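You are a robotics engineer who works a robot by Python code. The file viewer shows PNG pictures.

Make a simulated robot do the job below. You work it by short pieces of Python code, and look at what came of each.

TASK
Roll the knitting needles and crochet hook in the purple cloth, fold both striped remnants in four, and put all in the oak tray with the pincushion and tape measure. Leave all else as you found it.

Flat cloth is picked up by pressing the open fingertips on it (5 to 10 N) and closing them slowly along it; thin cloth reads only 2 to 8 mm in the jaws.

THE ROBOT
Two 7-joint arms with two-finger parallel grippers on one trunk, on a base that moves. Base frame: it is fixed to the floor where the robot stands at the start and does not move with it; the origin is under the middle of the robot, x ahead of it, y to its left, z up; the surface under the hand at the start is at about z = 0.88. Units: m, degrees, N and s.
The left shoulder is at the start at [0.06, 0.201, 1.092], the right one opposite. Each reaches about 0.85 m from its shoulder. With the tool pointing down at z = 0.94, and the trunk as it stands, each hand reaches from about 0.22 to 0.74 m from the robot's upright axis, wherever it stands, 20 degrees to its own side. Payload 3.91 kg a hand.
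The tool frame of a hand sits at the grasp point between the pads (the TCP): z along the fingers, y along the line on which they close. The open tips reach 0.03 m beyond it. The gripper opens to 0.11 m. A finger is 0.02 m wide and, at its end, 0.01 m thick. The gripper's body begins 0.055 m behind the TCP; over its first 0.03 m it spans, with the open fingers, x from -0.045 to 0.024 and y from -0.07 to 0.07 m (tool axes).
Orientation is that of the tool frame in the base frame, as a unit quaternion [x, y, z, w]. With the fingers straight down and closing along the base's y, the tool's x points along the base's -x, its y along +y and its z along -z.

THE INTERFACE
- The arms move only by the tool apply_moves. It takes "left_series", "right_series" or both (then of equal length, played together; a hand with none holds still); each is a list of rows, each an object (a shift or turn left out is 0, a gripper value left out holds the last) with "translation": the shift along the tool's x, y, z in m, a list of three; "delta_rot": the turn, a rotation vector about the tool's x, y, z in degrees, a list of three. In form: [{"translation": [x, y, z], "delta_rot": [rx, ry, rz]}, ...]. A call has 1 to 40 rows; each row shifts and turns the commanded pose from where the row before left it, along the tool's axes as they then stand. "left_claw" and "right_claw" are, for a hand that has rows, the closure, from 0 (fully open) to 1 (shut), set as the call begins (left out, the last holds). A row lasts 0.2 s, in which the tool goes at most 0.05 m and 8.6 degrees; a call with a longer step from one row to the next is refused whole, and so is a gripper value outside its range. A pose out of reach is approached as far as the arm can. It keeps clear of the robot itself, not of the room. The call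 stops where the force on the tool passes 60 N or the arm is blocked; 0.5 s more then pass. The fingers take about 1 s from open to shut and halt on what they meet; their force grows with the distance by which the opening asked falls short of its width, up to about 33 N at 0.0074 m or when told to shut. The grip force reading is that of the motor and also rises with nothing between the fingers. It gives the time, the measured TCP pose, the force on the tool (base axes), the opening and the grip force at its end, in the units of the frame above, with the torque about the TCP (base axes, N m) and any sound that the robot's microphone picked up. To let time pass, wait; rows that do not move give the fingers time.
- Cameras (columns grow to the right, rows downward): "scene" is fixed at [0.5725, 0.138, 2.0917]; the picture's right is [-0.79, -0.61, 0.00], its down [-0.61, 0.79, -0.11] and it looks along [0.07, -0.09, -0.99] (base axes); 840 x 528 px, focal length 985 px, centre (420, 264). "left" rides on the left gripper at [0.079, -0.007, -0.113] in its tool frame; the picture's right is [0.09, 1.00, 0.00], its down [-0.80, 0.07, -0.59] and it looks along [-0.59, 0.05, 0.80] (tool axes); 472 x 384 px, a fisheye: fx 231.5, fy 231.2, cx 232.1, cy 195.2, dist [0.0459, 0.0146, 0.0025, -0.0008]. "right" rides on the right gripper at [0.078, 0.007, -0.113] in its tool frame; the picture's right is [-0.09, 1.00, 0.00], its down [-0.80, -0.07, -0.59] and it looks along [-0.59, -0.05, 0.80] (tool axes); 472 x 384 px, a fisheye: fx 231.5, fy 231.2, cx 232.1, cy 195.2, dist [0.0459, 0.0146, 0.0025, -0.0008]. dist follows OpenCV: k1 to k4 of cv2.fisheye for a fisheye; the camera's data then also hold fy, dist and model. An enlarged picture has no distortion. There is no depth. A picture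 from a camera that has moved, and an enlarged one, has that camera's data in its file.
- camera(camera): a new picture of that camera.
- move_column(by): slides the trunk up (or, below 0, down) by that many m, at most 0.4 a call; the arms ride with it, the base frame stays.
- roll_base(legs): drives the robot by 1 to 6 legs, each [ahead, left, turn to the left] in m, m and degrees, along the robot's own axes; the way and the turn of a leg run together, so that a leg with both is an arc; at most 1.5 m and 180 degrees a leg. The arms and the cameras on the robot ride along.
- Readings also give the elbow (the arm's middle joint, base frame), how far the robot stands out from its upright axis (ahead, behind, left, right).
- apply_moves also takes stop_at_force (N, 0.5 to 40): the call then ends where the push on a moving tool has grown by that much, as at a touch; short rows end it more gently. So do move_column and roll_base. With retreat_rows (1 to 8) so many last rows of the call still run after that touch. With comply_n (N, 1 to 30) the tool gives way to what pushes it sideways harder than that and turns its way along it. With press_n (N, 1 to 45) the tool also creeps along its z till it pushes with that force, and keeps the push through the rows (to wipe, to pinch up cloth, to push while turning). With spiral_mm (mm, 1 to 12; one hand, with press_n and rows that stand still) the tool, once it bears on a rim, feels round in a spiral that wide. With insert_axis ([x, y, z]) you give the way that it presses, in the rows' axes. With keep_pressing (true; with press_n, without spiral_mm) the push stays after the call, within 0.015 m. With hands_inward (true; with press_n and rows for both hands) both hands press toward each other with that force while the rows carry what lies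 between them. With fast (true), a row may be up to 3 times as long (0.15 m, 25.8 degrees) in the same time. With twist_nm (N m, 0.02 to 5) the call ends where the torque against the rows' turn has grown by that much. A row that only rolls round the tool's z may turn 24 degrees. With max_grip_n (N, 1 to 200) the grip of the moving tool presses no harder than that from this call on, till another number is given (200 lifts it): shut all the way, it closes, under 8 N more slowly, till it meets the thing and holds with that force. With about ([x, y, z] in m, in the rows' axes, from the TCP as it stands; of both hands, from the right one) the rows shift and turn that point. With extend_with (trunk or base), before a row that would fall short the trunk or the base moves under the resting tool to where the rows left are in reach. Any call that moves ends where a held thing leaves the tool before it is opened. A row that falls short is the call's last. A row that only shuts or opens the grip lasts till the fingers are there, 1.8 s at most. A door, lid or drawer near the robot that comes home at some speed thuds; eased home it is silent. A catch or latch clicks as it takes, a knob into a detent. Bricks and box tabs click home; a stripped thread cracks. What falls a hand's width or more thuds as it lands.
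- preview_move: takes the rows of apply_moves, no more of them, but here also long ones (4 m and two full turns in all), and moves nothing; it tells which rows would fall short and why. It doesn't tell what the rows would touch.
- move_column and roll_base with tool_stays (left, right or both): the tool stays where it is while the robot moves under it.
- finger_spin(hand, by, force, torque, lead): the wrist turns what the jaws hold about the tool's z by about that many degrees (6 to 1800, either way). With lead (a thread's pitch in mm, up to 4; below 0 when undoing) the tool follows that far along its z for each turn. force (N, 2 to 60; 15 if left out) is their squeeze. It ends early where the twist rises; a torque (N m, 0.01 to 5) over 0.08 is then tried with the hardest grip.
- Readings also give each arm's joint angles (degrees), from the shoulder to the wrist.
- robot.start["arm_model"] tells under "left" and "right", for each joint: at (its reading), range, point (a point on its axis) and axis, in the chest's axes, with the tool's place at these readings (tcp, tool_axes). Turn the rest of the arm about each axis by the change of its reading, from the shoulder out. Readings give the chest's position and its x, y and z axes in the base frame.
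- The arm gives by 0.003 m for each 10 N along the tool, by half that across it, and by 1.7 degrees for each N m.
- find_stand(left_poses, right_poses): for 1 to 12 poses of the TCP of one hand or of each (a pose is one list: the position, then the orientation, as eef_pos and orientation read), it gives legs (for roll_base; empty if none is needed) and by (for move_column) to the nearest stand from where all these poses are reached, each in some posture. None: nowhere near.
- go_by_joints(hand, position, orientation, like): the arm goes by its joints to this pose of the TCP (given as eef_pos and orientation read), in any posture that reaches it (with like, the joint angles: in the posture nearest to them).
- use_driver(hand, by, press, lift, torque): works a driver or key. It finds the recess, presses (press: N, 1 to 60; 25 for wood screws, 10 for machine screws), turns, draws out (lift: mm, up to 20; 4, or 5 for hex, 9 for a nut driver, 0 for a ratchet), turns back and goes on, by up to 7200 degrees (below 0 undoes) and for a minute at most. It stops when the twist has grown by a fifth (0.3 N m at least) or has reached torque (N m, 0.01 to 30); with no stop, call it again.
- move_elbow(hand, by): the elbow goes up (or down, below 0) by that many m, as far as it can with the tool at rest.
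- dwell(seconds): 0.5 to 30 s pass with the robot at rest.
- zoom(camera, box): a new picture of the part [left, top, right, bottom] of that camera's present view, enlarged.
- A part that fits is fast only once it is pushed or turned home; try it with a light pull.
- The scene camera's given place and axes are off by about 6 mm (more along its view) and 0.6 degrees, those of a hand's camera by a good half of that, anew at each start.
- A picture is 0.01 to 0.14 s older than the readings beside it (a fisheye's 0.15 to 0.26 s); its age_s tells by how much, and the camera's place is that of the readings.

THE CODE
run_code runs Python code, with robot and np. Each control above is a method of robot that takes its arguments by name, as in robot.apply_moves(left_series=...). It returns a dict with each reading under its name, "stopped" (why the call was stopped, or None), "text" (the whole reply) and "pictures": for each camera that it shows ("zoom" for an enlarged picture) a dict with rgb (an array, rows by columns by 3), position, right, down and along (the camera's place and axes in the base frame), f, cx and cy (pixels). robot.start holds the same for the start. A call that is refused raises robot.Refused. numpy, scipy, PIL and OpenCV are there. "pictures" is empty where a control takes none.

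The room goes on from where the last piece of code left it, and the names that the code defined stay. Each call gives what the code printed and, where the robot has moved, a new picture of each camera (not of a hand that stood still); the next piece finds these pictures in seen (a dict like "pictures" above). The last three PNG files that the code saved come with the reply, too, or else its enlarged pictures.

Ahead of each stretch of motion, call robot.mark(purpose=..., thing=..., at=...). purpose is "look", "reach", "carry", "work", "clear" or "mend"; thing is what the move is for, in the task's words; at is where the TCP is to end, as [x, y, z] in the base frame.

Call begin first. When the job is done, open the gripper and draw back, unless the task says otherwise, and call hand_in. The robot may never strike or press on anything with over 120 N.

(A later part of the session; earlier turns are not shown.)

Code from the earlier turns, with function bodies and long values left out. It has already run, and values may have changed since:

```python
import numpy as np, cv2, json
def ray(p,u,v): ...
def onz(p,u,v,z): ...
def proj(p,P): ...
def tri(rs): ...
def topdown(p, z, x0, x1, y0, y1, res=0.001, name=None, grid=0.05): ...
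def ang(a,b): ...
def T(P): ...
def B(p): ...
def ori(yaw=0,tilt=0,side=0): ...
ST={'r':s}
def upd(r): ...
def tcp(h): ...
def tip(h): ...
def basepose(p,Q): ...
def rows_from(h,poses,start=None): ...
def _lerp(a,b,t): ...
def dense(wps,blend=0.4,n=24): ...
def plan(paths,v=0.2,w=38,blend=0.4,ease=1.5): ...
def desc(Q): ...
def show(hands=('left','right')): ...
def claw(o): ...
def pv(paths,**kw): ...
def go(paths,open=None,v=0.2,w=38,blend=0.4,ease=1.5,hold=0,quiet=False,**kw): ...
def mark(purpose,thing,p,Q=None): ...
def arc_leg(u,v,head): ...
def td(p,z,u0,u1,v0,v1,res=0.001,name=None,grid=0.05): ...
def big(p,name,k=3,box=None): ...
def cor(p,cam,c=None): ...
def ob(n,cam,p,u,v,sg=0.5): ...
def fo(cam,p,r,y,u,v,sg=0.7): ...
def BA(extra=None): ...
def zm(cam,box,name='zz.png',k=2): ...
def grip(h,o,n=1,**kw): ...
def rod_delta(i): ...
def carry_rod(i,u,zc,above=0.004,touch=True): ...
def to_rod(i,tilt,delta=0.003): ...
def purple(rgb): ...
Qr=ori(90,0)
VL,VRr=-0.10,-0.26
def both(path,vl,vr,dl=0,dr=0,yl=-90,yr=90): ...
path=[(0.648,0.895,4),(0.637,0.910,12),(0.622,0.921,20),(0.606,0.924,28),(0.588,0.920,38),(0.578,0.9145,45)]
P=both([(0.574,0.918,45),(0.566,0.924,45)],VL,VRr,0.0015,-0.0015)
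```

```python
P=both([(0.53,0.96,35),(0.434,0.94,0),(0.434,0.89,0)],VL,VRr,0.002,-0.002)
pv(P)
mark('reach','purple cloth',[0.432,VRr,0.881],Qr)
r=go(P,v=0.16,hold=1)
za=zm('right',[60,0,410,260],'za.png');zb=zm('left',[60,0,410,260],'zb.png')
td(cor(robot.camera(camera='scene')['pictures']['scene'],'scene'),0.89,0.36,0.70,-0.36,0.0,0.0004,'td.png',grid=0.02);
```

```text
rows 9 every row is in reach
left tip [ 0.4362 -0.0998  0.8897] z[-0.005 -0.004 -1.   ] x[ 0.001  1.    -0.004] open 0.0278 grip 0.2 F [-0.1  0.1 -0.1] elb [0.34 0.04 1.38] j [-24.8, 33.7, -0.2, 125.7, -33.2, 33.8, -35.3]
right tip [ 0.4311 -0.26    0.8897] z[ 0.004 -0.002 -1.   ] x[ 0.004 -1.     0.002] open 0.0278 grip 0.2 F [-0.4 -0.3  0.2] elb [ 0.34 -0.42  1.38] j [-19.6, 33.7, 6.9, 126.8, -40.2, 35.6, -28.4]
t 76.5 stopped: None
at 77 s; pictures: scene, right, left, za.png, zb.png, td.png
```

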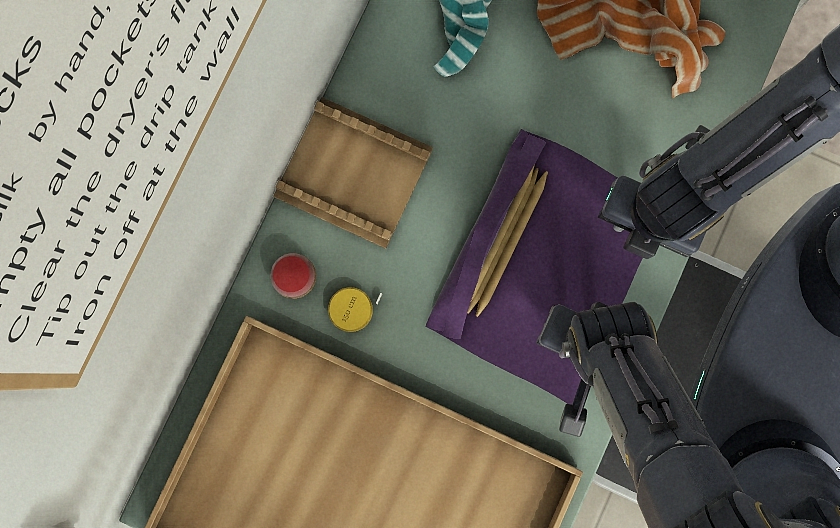

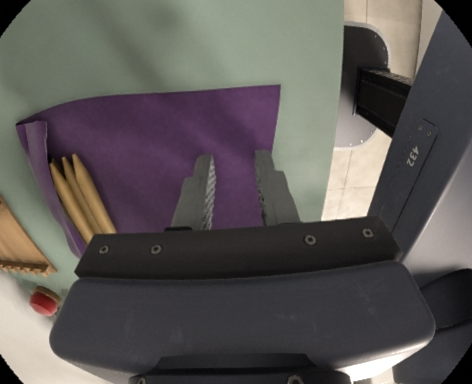

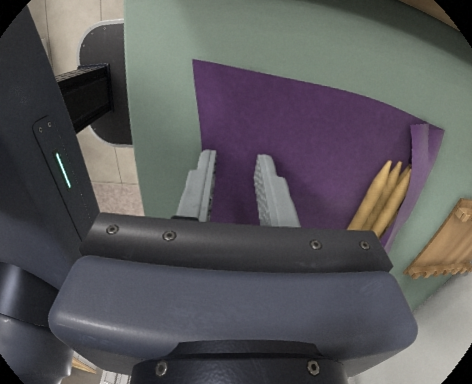

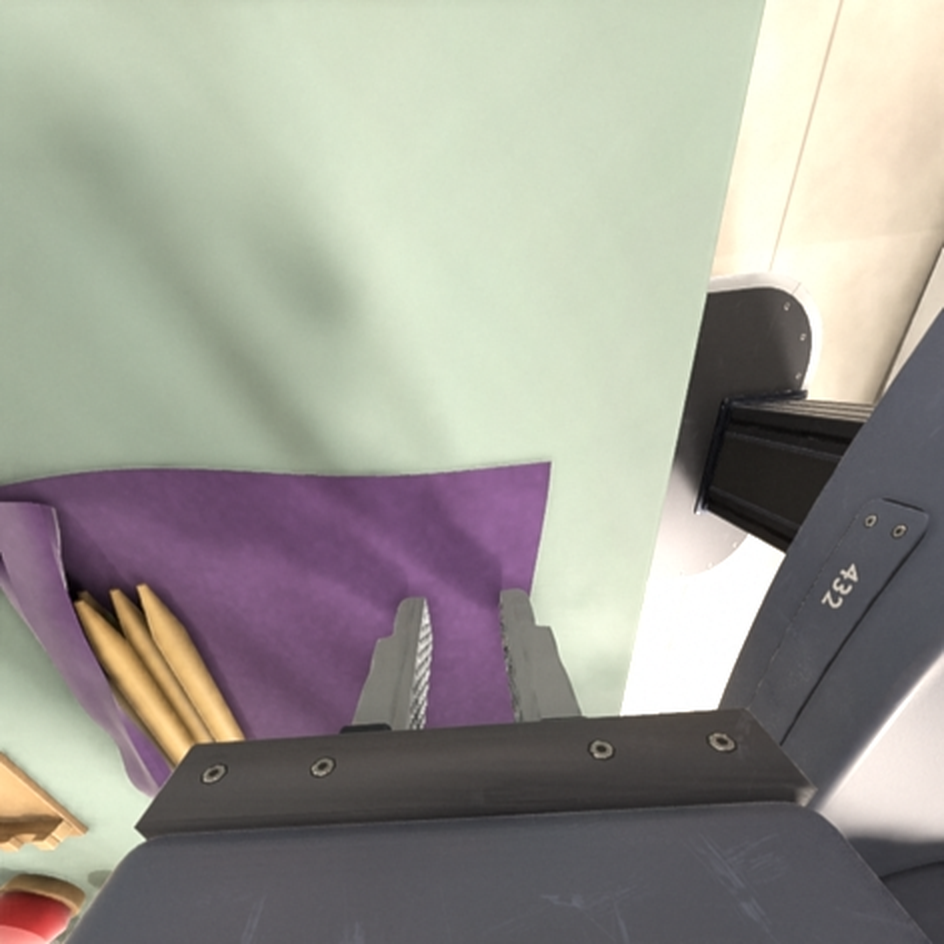

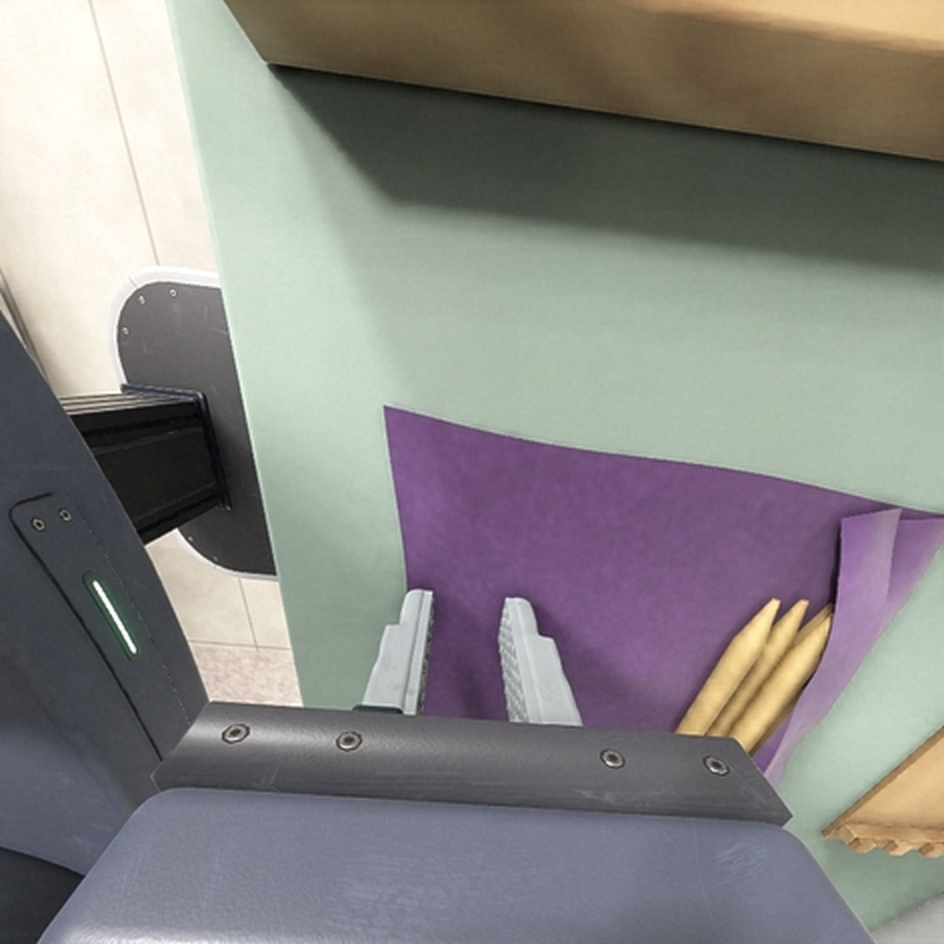

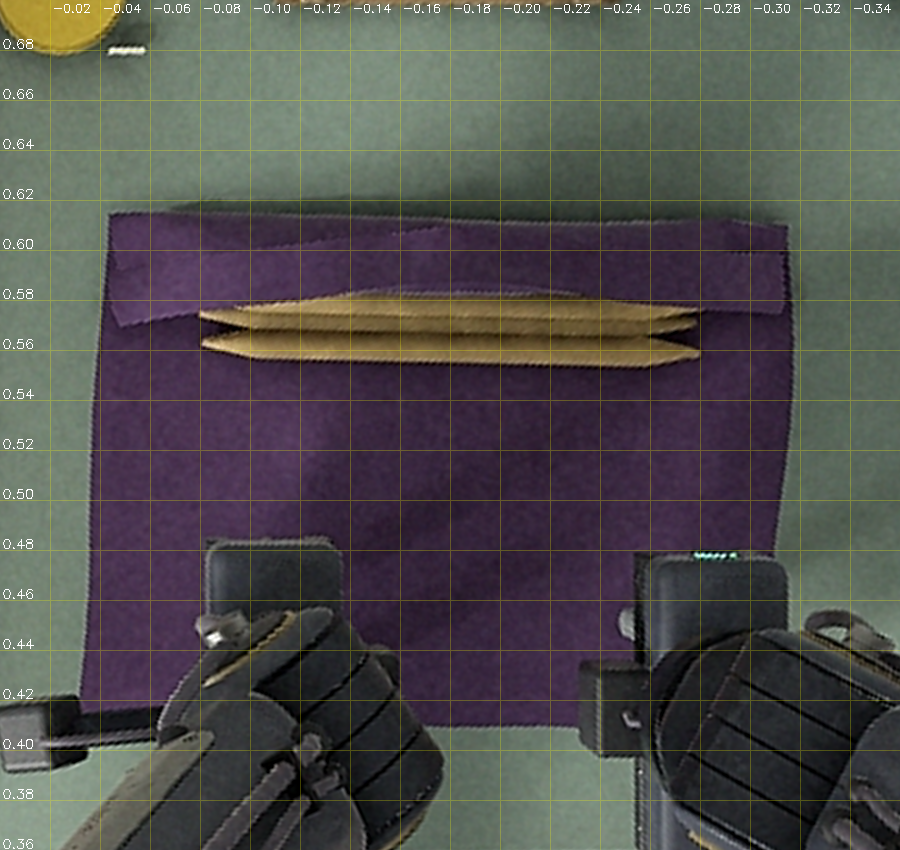

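```python
mark('work','purple cloth',[0.444,VRr,0.881],Qr)
r=go(both([(0.4335,0.881,0)],VL,VRr,0.0022,-0.0022),v=0.025,ease=0,hold=3,press_n=7)
def slide_close(d,hands=('left','right'),n=6,extra=2,press=7,g=15):
    a={}
    for h in hands:
        dd=d[h] if isinstance(d,dict) else d
        t=tip(h)[1].inv().apply(np.array(dd,float))/n
        a[h+'_series']=[dict(translation=[float(x) for x in t])]*n+[dict(translation=[0,0,0])]*extra;a[h+'_claw']=1.0
    r=upd(robot.apply_moves(**a,press_n=press,max_grip_n=g));show(hands);return r
r=slide_close([0.013,0,0])
za=zm('right',[60,0,410,260],'za.png');zb=zm('left',[60,0,410,260],'zb.png')
td(cor(robot.camera(camera='scene')['pictures']['scene'],'scene'),0.89,0.36,0.70,-0.36,0.0,0.0004,'td.png',grid=0.02);
```

```text
left tip [ 0.4363 -0.1001  0.881 ] z[ 0.  0. -1.] x[0.001 1.    0.   ] open 0.0277 grip 0.0 F [-0.1  1.1  5.8] elb [0.34 0.04 1.38] j [-25.4, 35.3, -1.2, 125.8, -34.5, 32.1, -34.0]
right tip [ 0.432  -0.2604  0.8814] z[-0.002  0.003 -1.   ] x[-0.006 -1.    -0.003] open 0.0277 grip 0.1 F [-0.6 -1.2  5.8] elb [ 0.35 -0.42  1.38] j [-19.2, 35.1, 6.2, 126.6, -40.8, 34.2, -28.0]
t 77.7 stopped: None
left tip [ 0.4489 -0.1001  0.881 ] z[ 0.003 -0.    -1.   ] x[ 0.001  1.    -0.   ] open 0.0062 grip 15.2 F [-0.1  1.3  8.7] elb [0.35 0.04 1.38] j [-24.2, 36.1, -0.9, 123.7, -34.4, 33.0, -35.5]
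right tip [ 0.4449 -0.2599  0.8814] z[-0.005 -0.004 -1.   ] x[-0.002 -1.     0.004] open 0.0056 grip 14.6 F [-2.1  0.3  8.1] elb [ 0.36 -0.42  1.37] j [-18.1, 36.2, 6.6, 123.9, -40.2, 35.9, -30.0]
t 79.7 stopped: None
at 81 s; pictures: scene, right, left, za.png, zb.png, td.png
```

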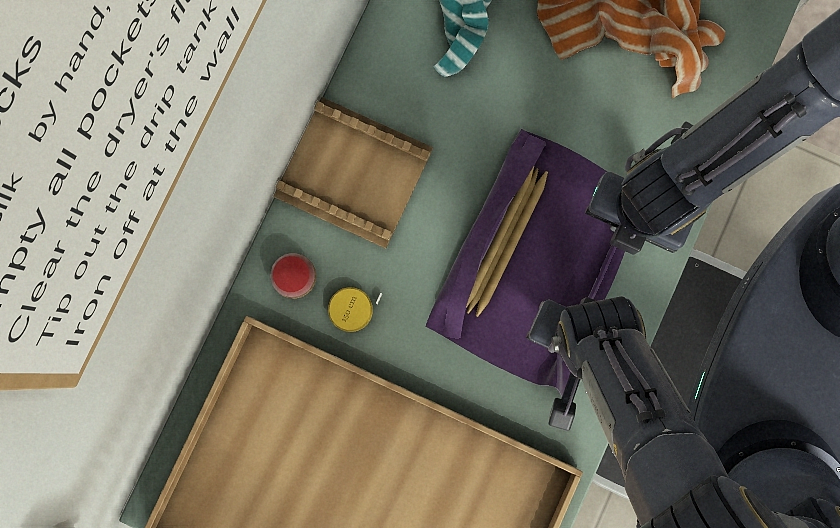

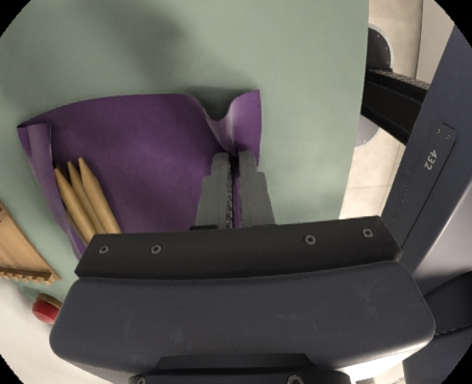

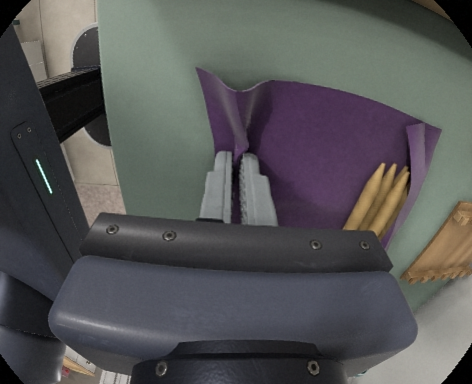

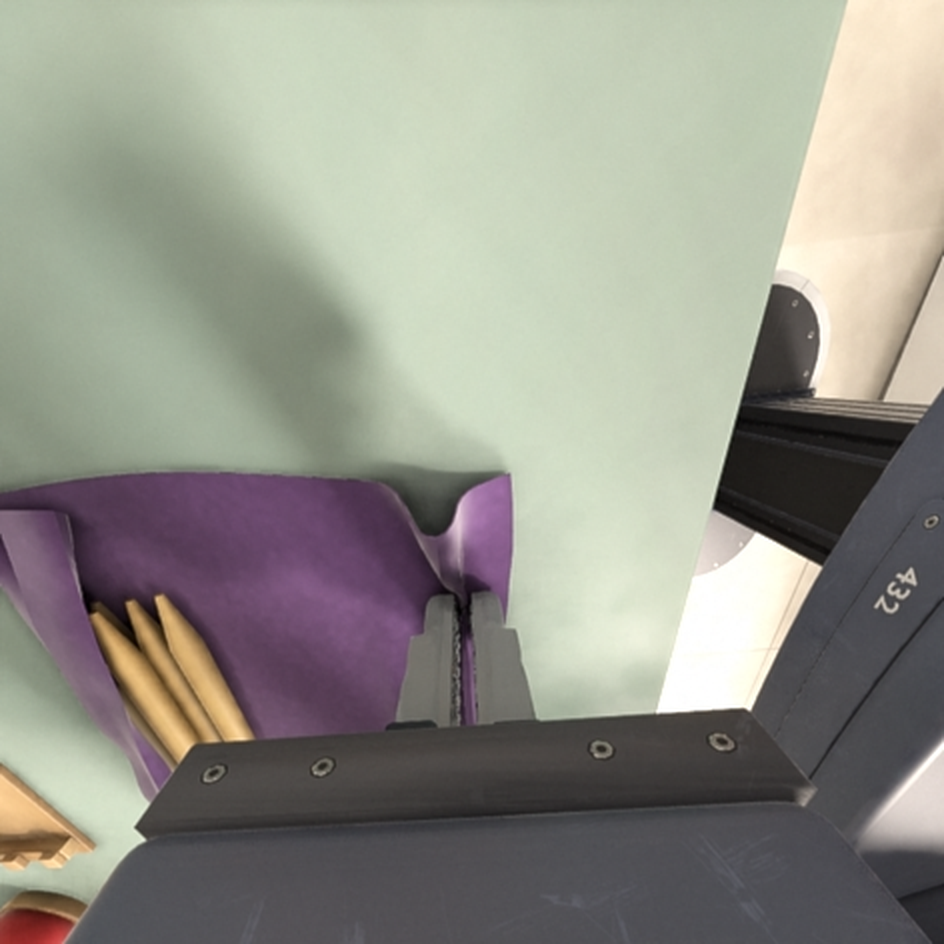

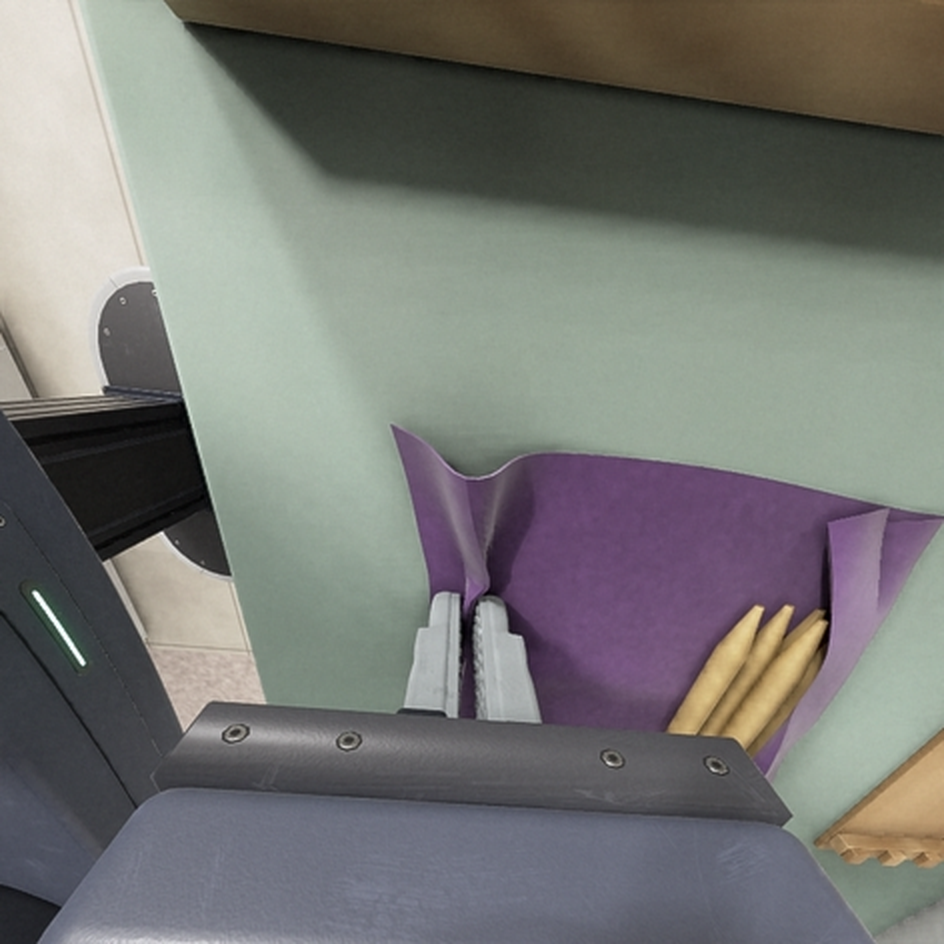

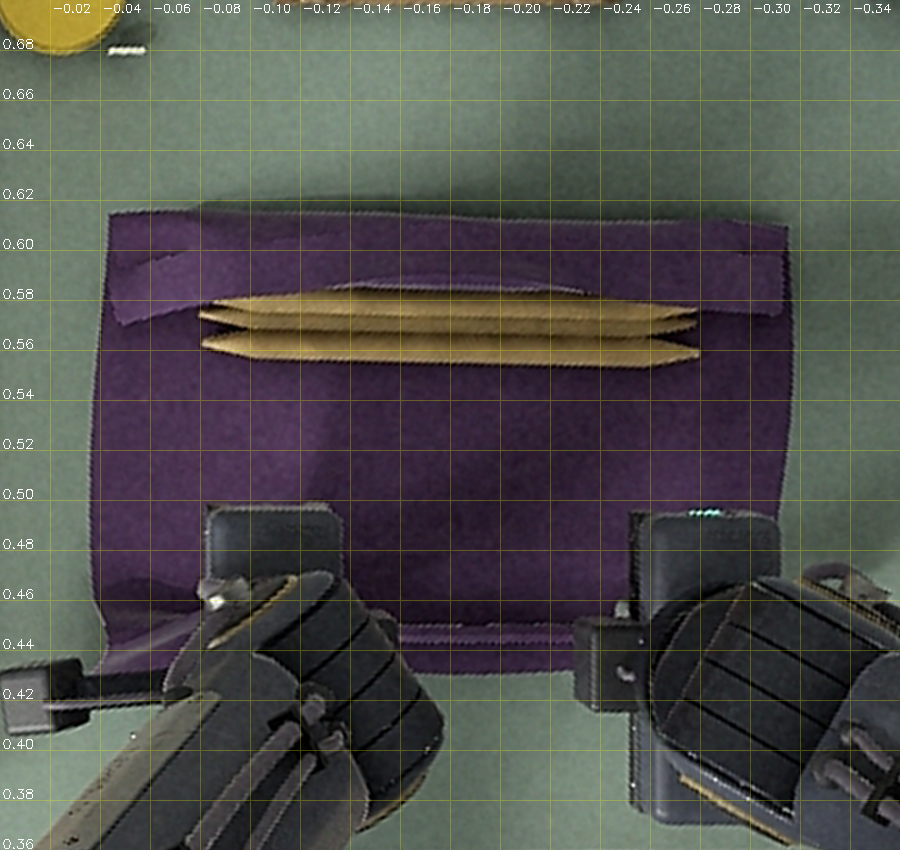

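```python
def settle_offset(h,f=None):
    "the commanded pose lies deeper than the measured one by the arm's give"
    F=T(np.array(ST['r'][h+'_ft_force']));return max(0,F[2])*0.0003
path=[(0.452,0.900,0),(0.470,0.934,0),(0.506,0.968,-3),(0.555,0.982,-8),(0.613,0.962,-15),(0.637,0.922,-22),(0.634,0.896,-25)]
P=both([(u,z+0.002,t) for u,z,t in path],VL,VRr,0.002,-0.002)
pv(P,v=0.1)
mark('work','purple cloth',P['right'][-1][0],P['right'][-1][1])
r=go(P,v=0.1,hold=1)
za=zm('right',[60,0,410,260],'za.png');zb=zm('left',[60,0,410,260],'zb.png')
td(cor(robot.camera(camera='scene')['pictures']['scene'],'scene'),0.89,0.46,0.72,-0.36,0.0,0.0004,'td.png',grid=0.02);
```

```text
rows 17 every row is in reach
left tip [ 0.6365 -0.1003  0.8966] z[-0.421  0.001 -0.907] x[0.001 1.    0.001] open 0.0061 grip 15.1 F [-0.2 -0.1 -0.1] elb [0.47 0.02 1.24] j [-9.5, 66.8, 5.8, 53.7, -17.4, 89.4, -67.5]
right tip [ 0.6313 -0.2609  0.8961] z[-0.422  0.002 -0.907] x[ 0.001 -1.    -0.003] open 0.0053 grip 14.1 F [-0.4  0.4  0.4] elb [ 0.47 -0.39  1.23] j [-6.6, 66.4, 11.9, 55.5, -22.1, 89.3, -64.9]
t 84.7 stopped: None
at 85 s; pictures: scene, right, left, za.png, zb.png, td.png
```

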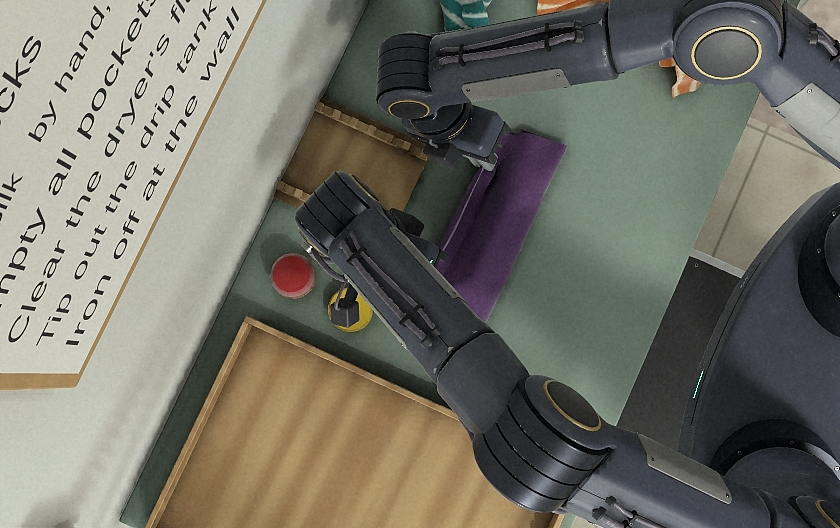

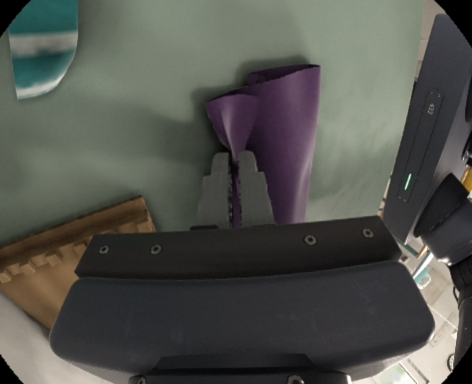

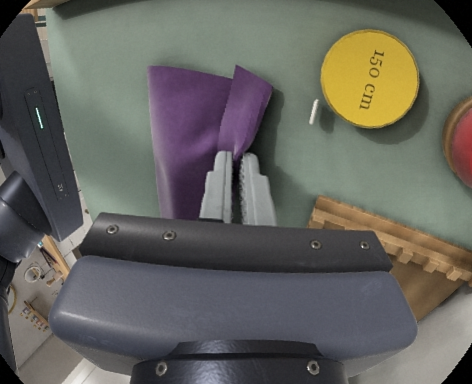

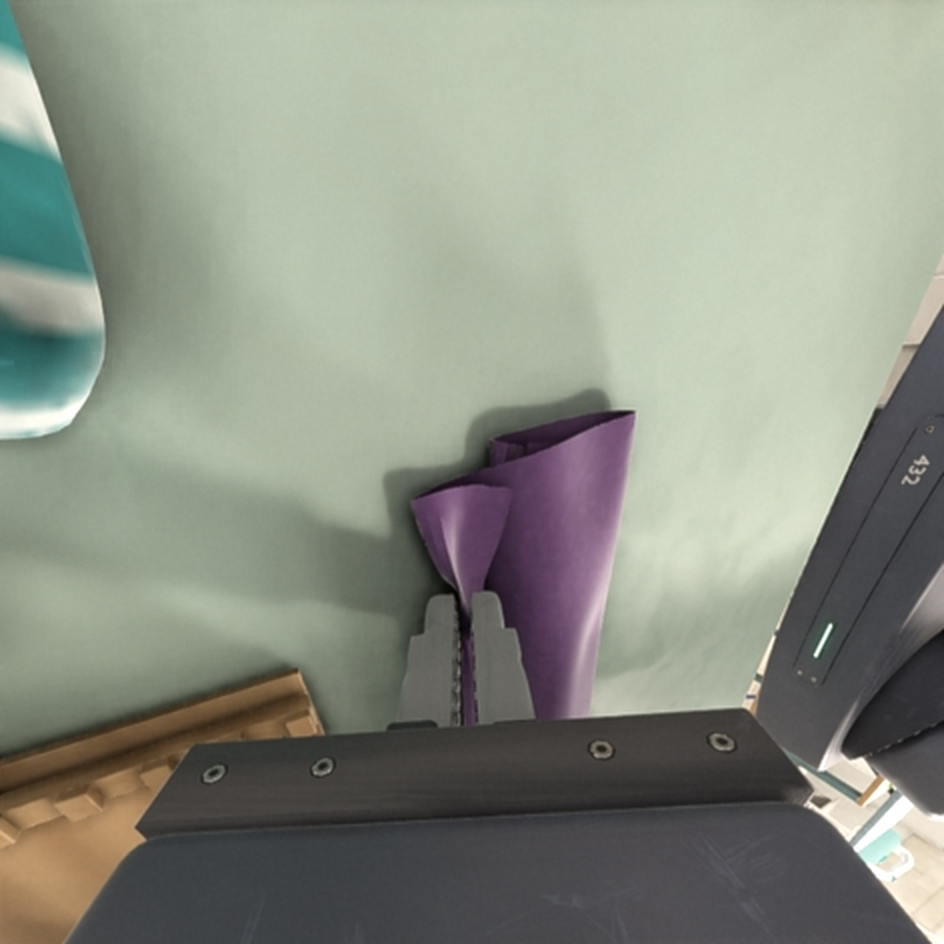

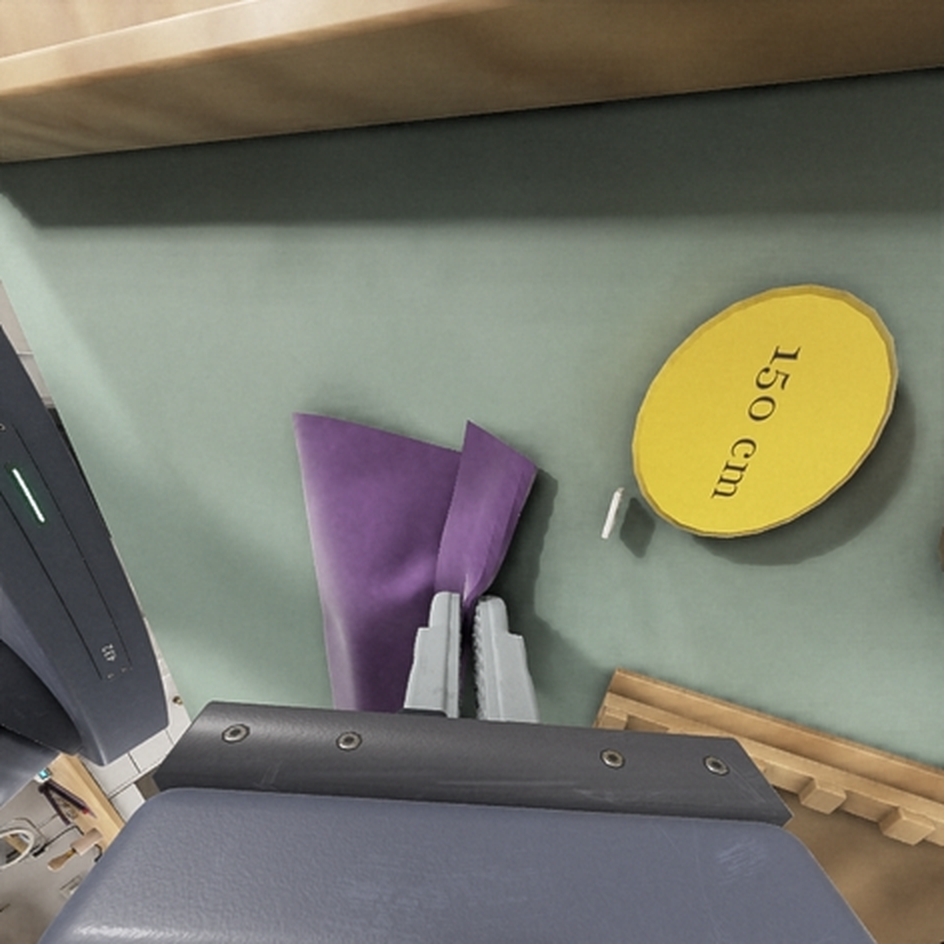

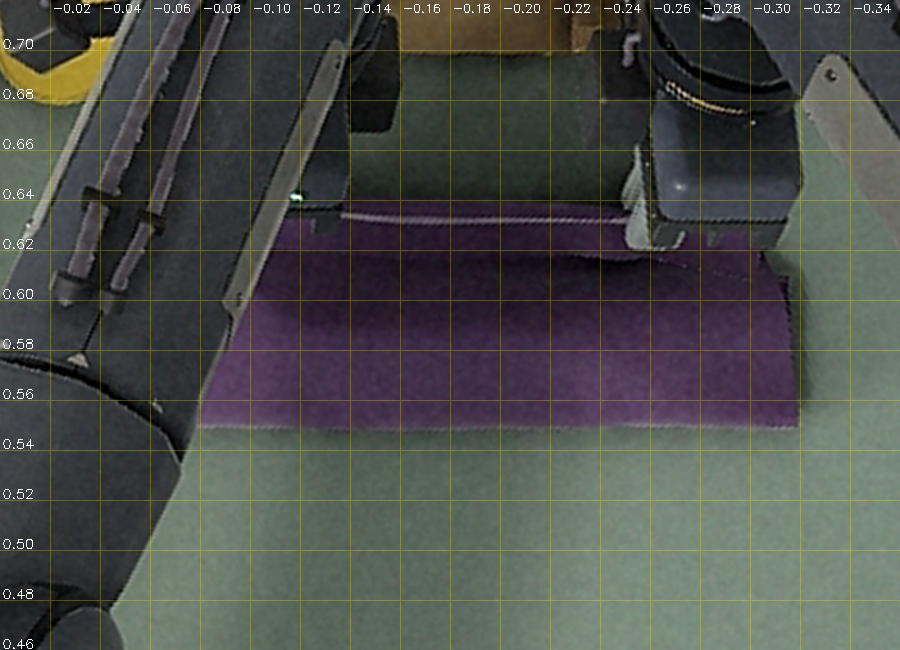

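```python
P=both([(0.641,0.8905,-25)],VL,VRr,0.002,-0.002)
r=go(P,v=0.02,hold=1)
za=zm('right',[130,20,360,230],'za.png');zb=zm('left',[120,20,350,230],'zb.png')
td(cor(robot.camera(camera='scene')['pictures']['scene'],'scene'),0.89,0.50,0.70,-0.36,0.0,0.0004,'td.png',grid=0.02);
```

```text
left tip [ 0.6434 -0.1     0.89  ] z[-0.419  0.003 -0.908] x[0.003 1.    0.002] open 0.0061 grip 15.1 F [-0.1 -0.2 -0.3] elb [0.48 0.02 1.23] j [-9.3, 68.6, 5.6, 51.2, -17.6, 90.0, -68.1]
right tip [ 0.6396 -0.2602  0.8909] z[-0.423  0.004 -0.906] x[-0.002 -1.    -0.004] open 0.0053 grip 13.7 F [-0.1  0.1  0.1] elb [ 0.48 -0.39  1.22] j [-6.7, 68.3, 11.7, 52.4, -22.3, 90.3, -65.6]
t 85.8 stopped: None
at 86 s; pictures: scene, right, left, za.png, zb.png, td.png
```

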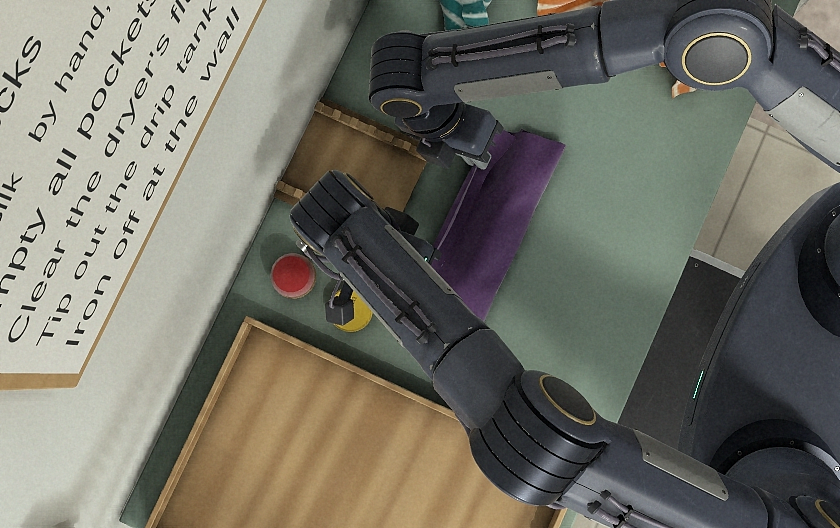

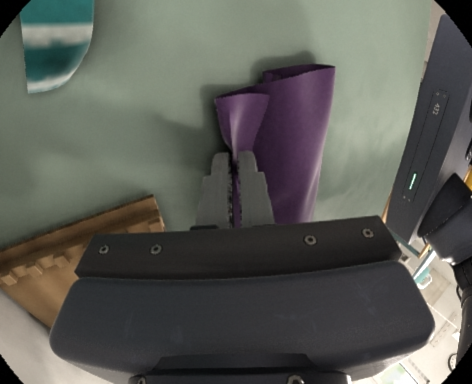

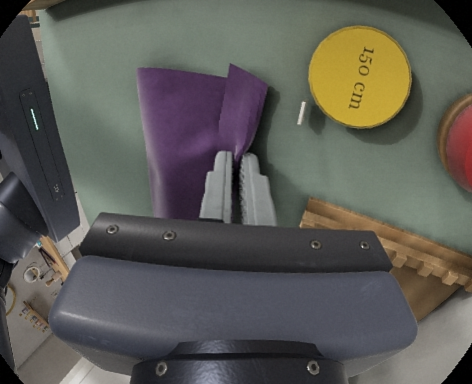

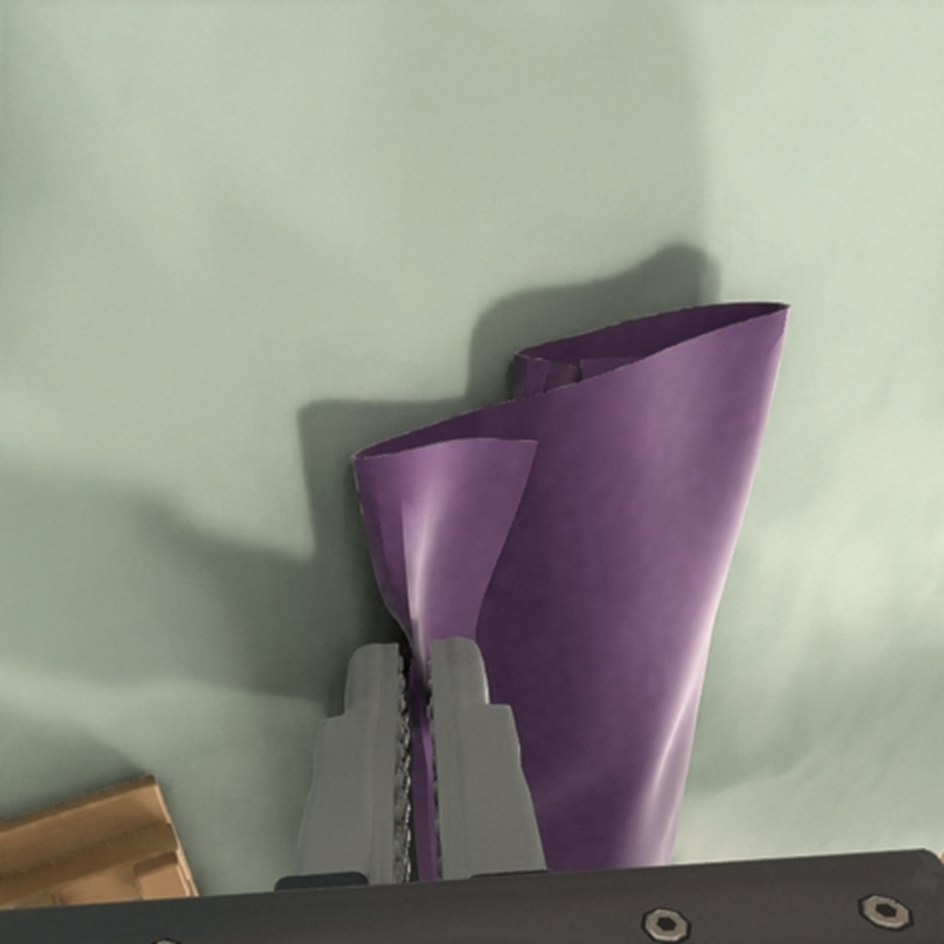

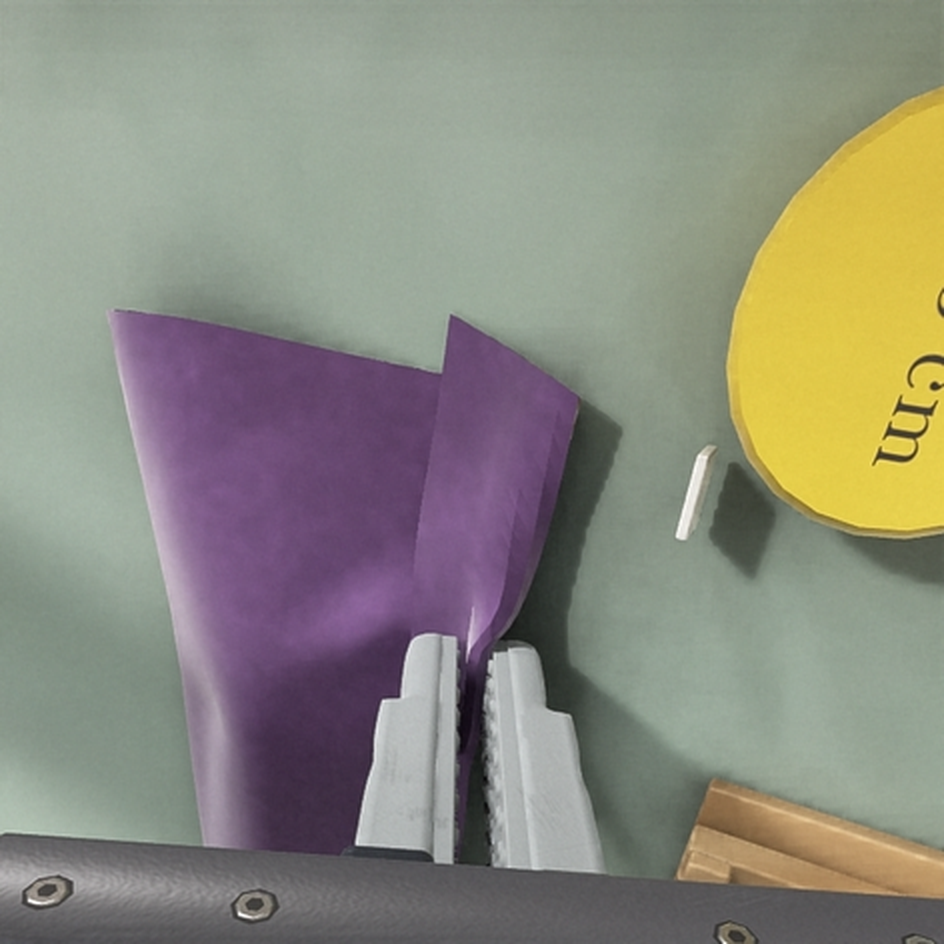

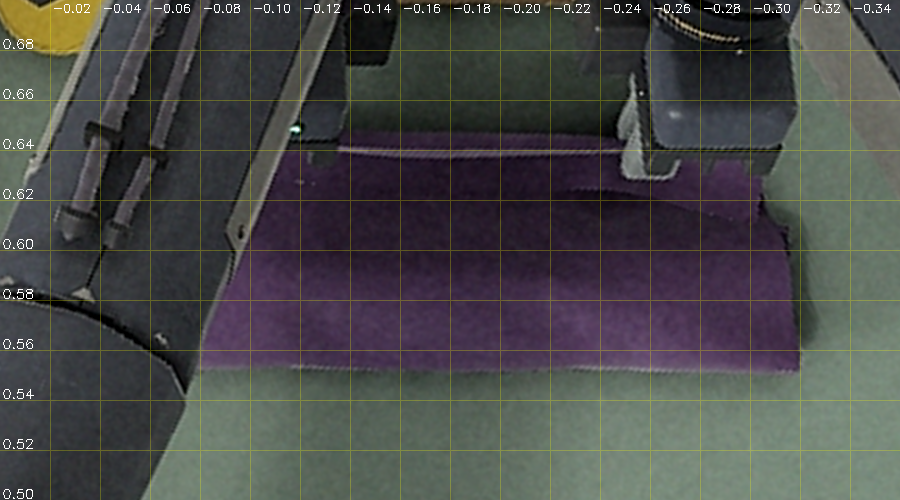

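```python
P=both([(0.646,0.902,-25),(0.652,0.925,-22)],VL,VRr,0.002,-0.002)
mark('clear','purple cloth',P['right'][-1][0],P['right'][-1][1])
r=go(P,v=0.05,open={'left':0.02,'right':0.02},quiet=True)
VL2,VR2=-0.115,-0.245
P=both([(0.62,0.94,-10),(0.582,0.925,0)],VL2,VR2,0.001,-0.001)
pv(P)
mark('reach','purple cloth',[0.582,VR2,0.884],Qr)
r=go(P,v=0.12,open={'left':0.074,'right':0.074},hold=1)
za=zm('right',[110,0,380,240],'za.png');zb=zm('left',[100,0,370,240],'zb.png')
td(cor(robot.camera(camera='scene')['pictures']['scene'],'scene'),0.89,0.50,0.70,-0.36,0.0,0.0004,'td.png',grid=0.02);
```

```text
rows 5 every row is in reach
left tip [ 0.5821 -0.115   0.9244] z[ 0.003 -0.    -1.   ] x[ 0.006  1.    -0.   ] open 0.0742 grip 0.0 F [ 0.2  0.2 -0.2] elb [0.38 0.04 1.35] j [-18.0, 43.0, 2.9, 94.8, -26.7, 52.4, -51.6]
right tip [ 0.5803 -0.2455  0.9248] z[ 0.003  0.003 -1.   ] x[ 0.001 -1.    -0.002] open 0.0744 grip 0.0 F [ 0.  -0.7 -0.1] elb [ 0.39 -0.42  1.34] j [-13.4, 43.0, 9.4, 95.2, -31.7, 53.9, -47.9]
t 89.3 stopped: None
at 89 s; pictures: scene, right, left, za.png, zb.png, td.png
```

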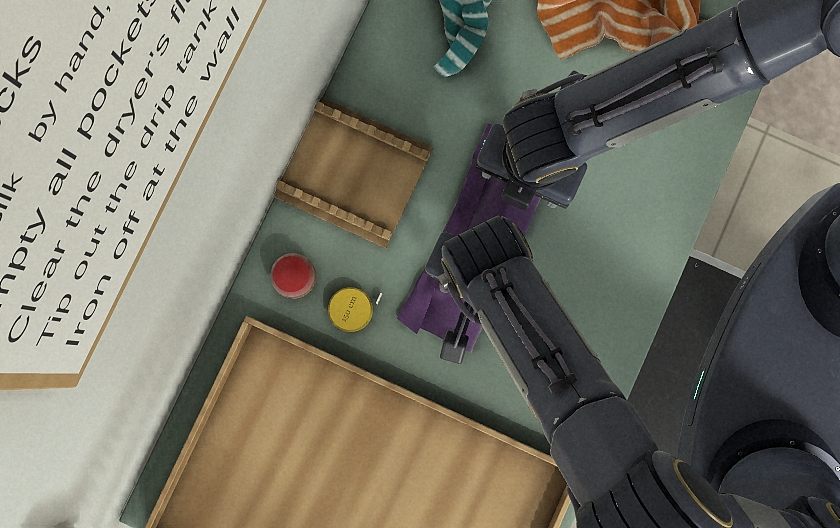

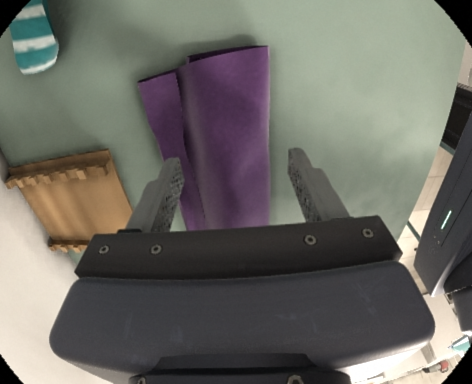

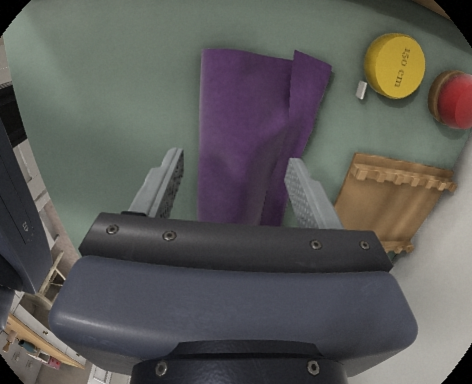

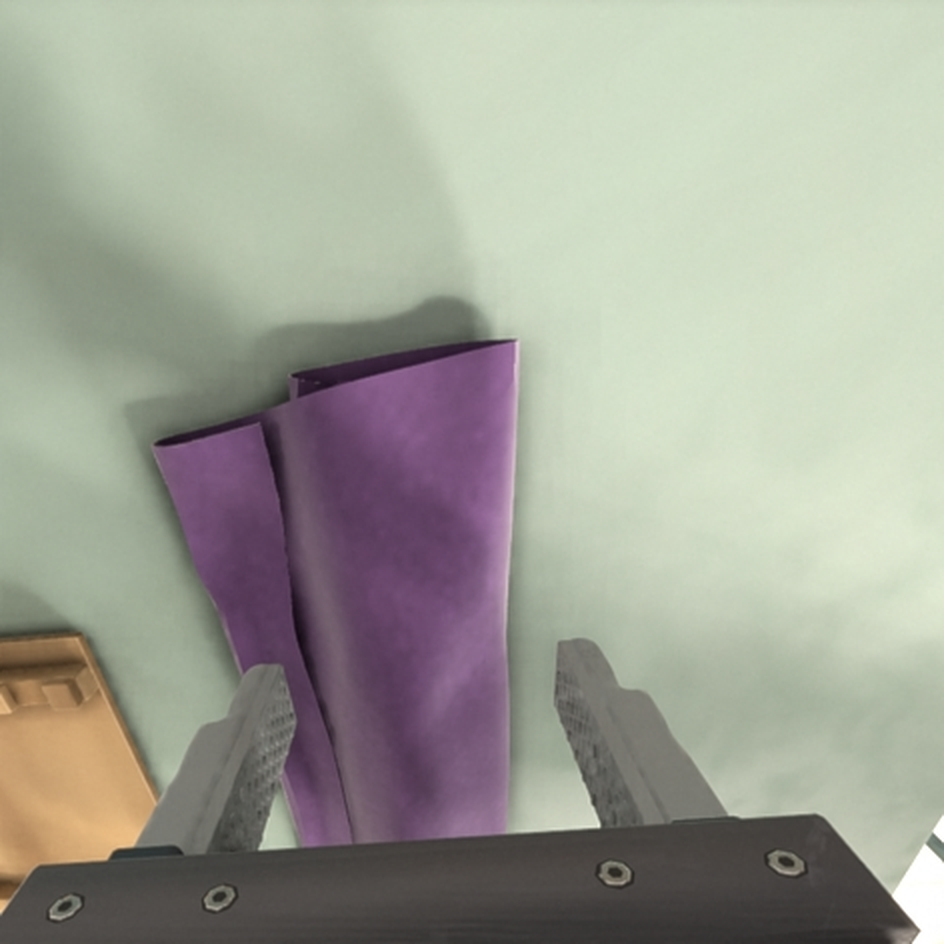

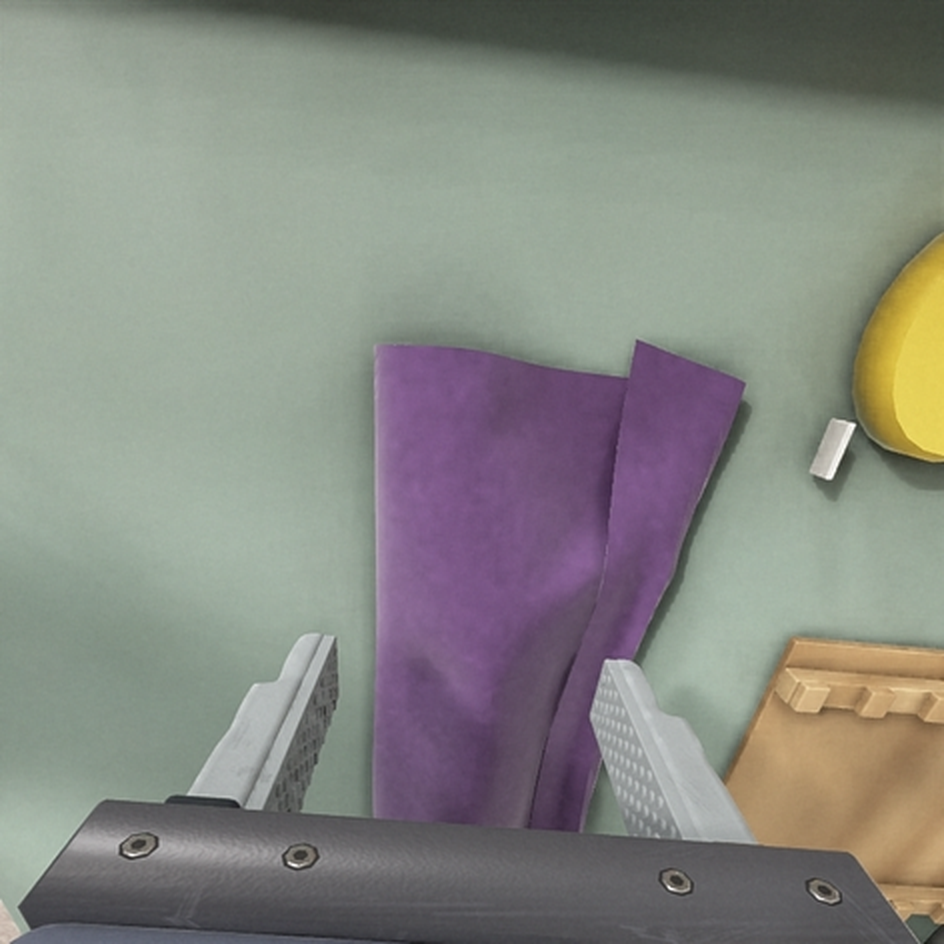

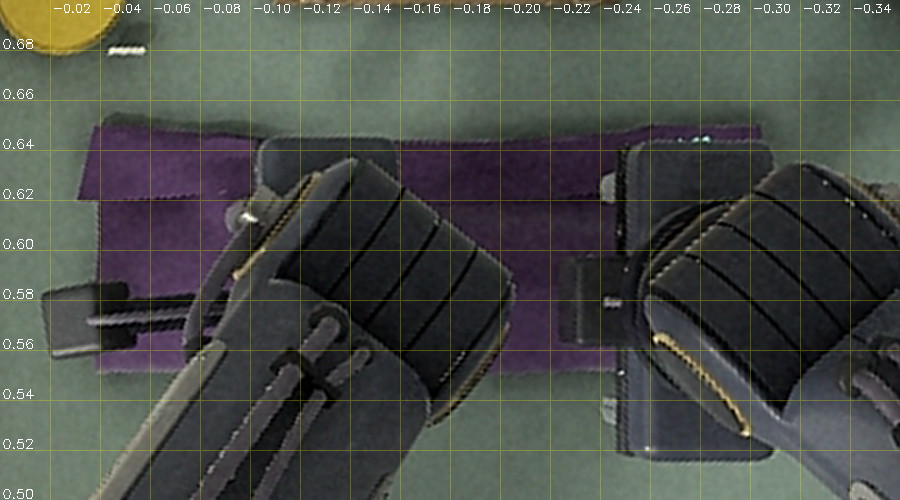

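```python
r=go(both([(0.5815,0.890,0)],VL2,VR2,0.001,-0.001),v=0.06,quiet=True)
r=go(both([(0.5815,0.889,0),(0.5815,0.8835,0)],VL2,VR2,0.001,-0.001),v=0.012,ease=0,open={'left':0.058,'right':0.058})
za=zm('right',[110,0,380,240],'za.png');zb=zm('left',[100,0,370,240],'zb.png')
```

```text
left tip [ 0.5825 -0.1151  0.884 ] z[-0.003  0.    -1.   ] x[0.006 1.    0.   ] open 0.0582 grip 0.0 F [ 0.1  0.2 -0.1] elb [0.4  0.03 1.33] j [-17.1, 47.6, 1.8, 95.4, -28.2, 47.2, -50.7]
right tip [ 0.5807 -0.2442  0.8837] z[-0.005 -0.007 -1.   ] x[ 0.002 -1.     0.007] open 0.0585 grip 0.2 F [0.3 0.2 0.2] elb [ 0.41 -0.4   1.32] j [-13.3, 48.0, 7.6, 95.4, -33.8, 49.3, -46.3]
t 92.1 stopped: None
at 92 s; pictures: scene, right, left, za.png, zb.png
```

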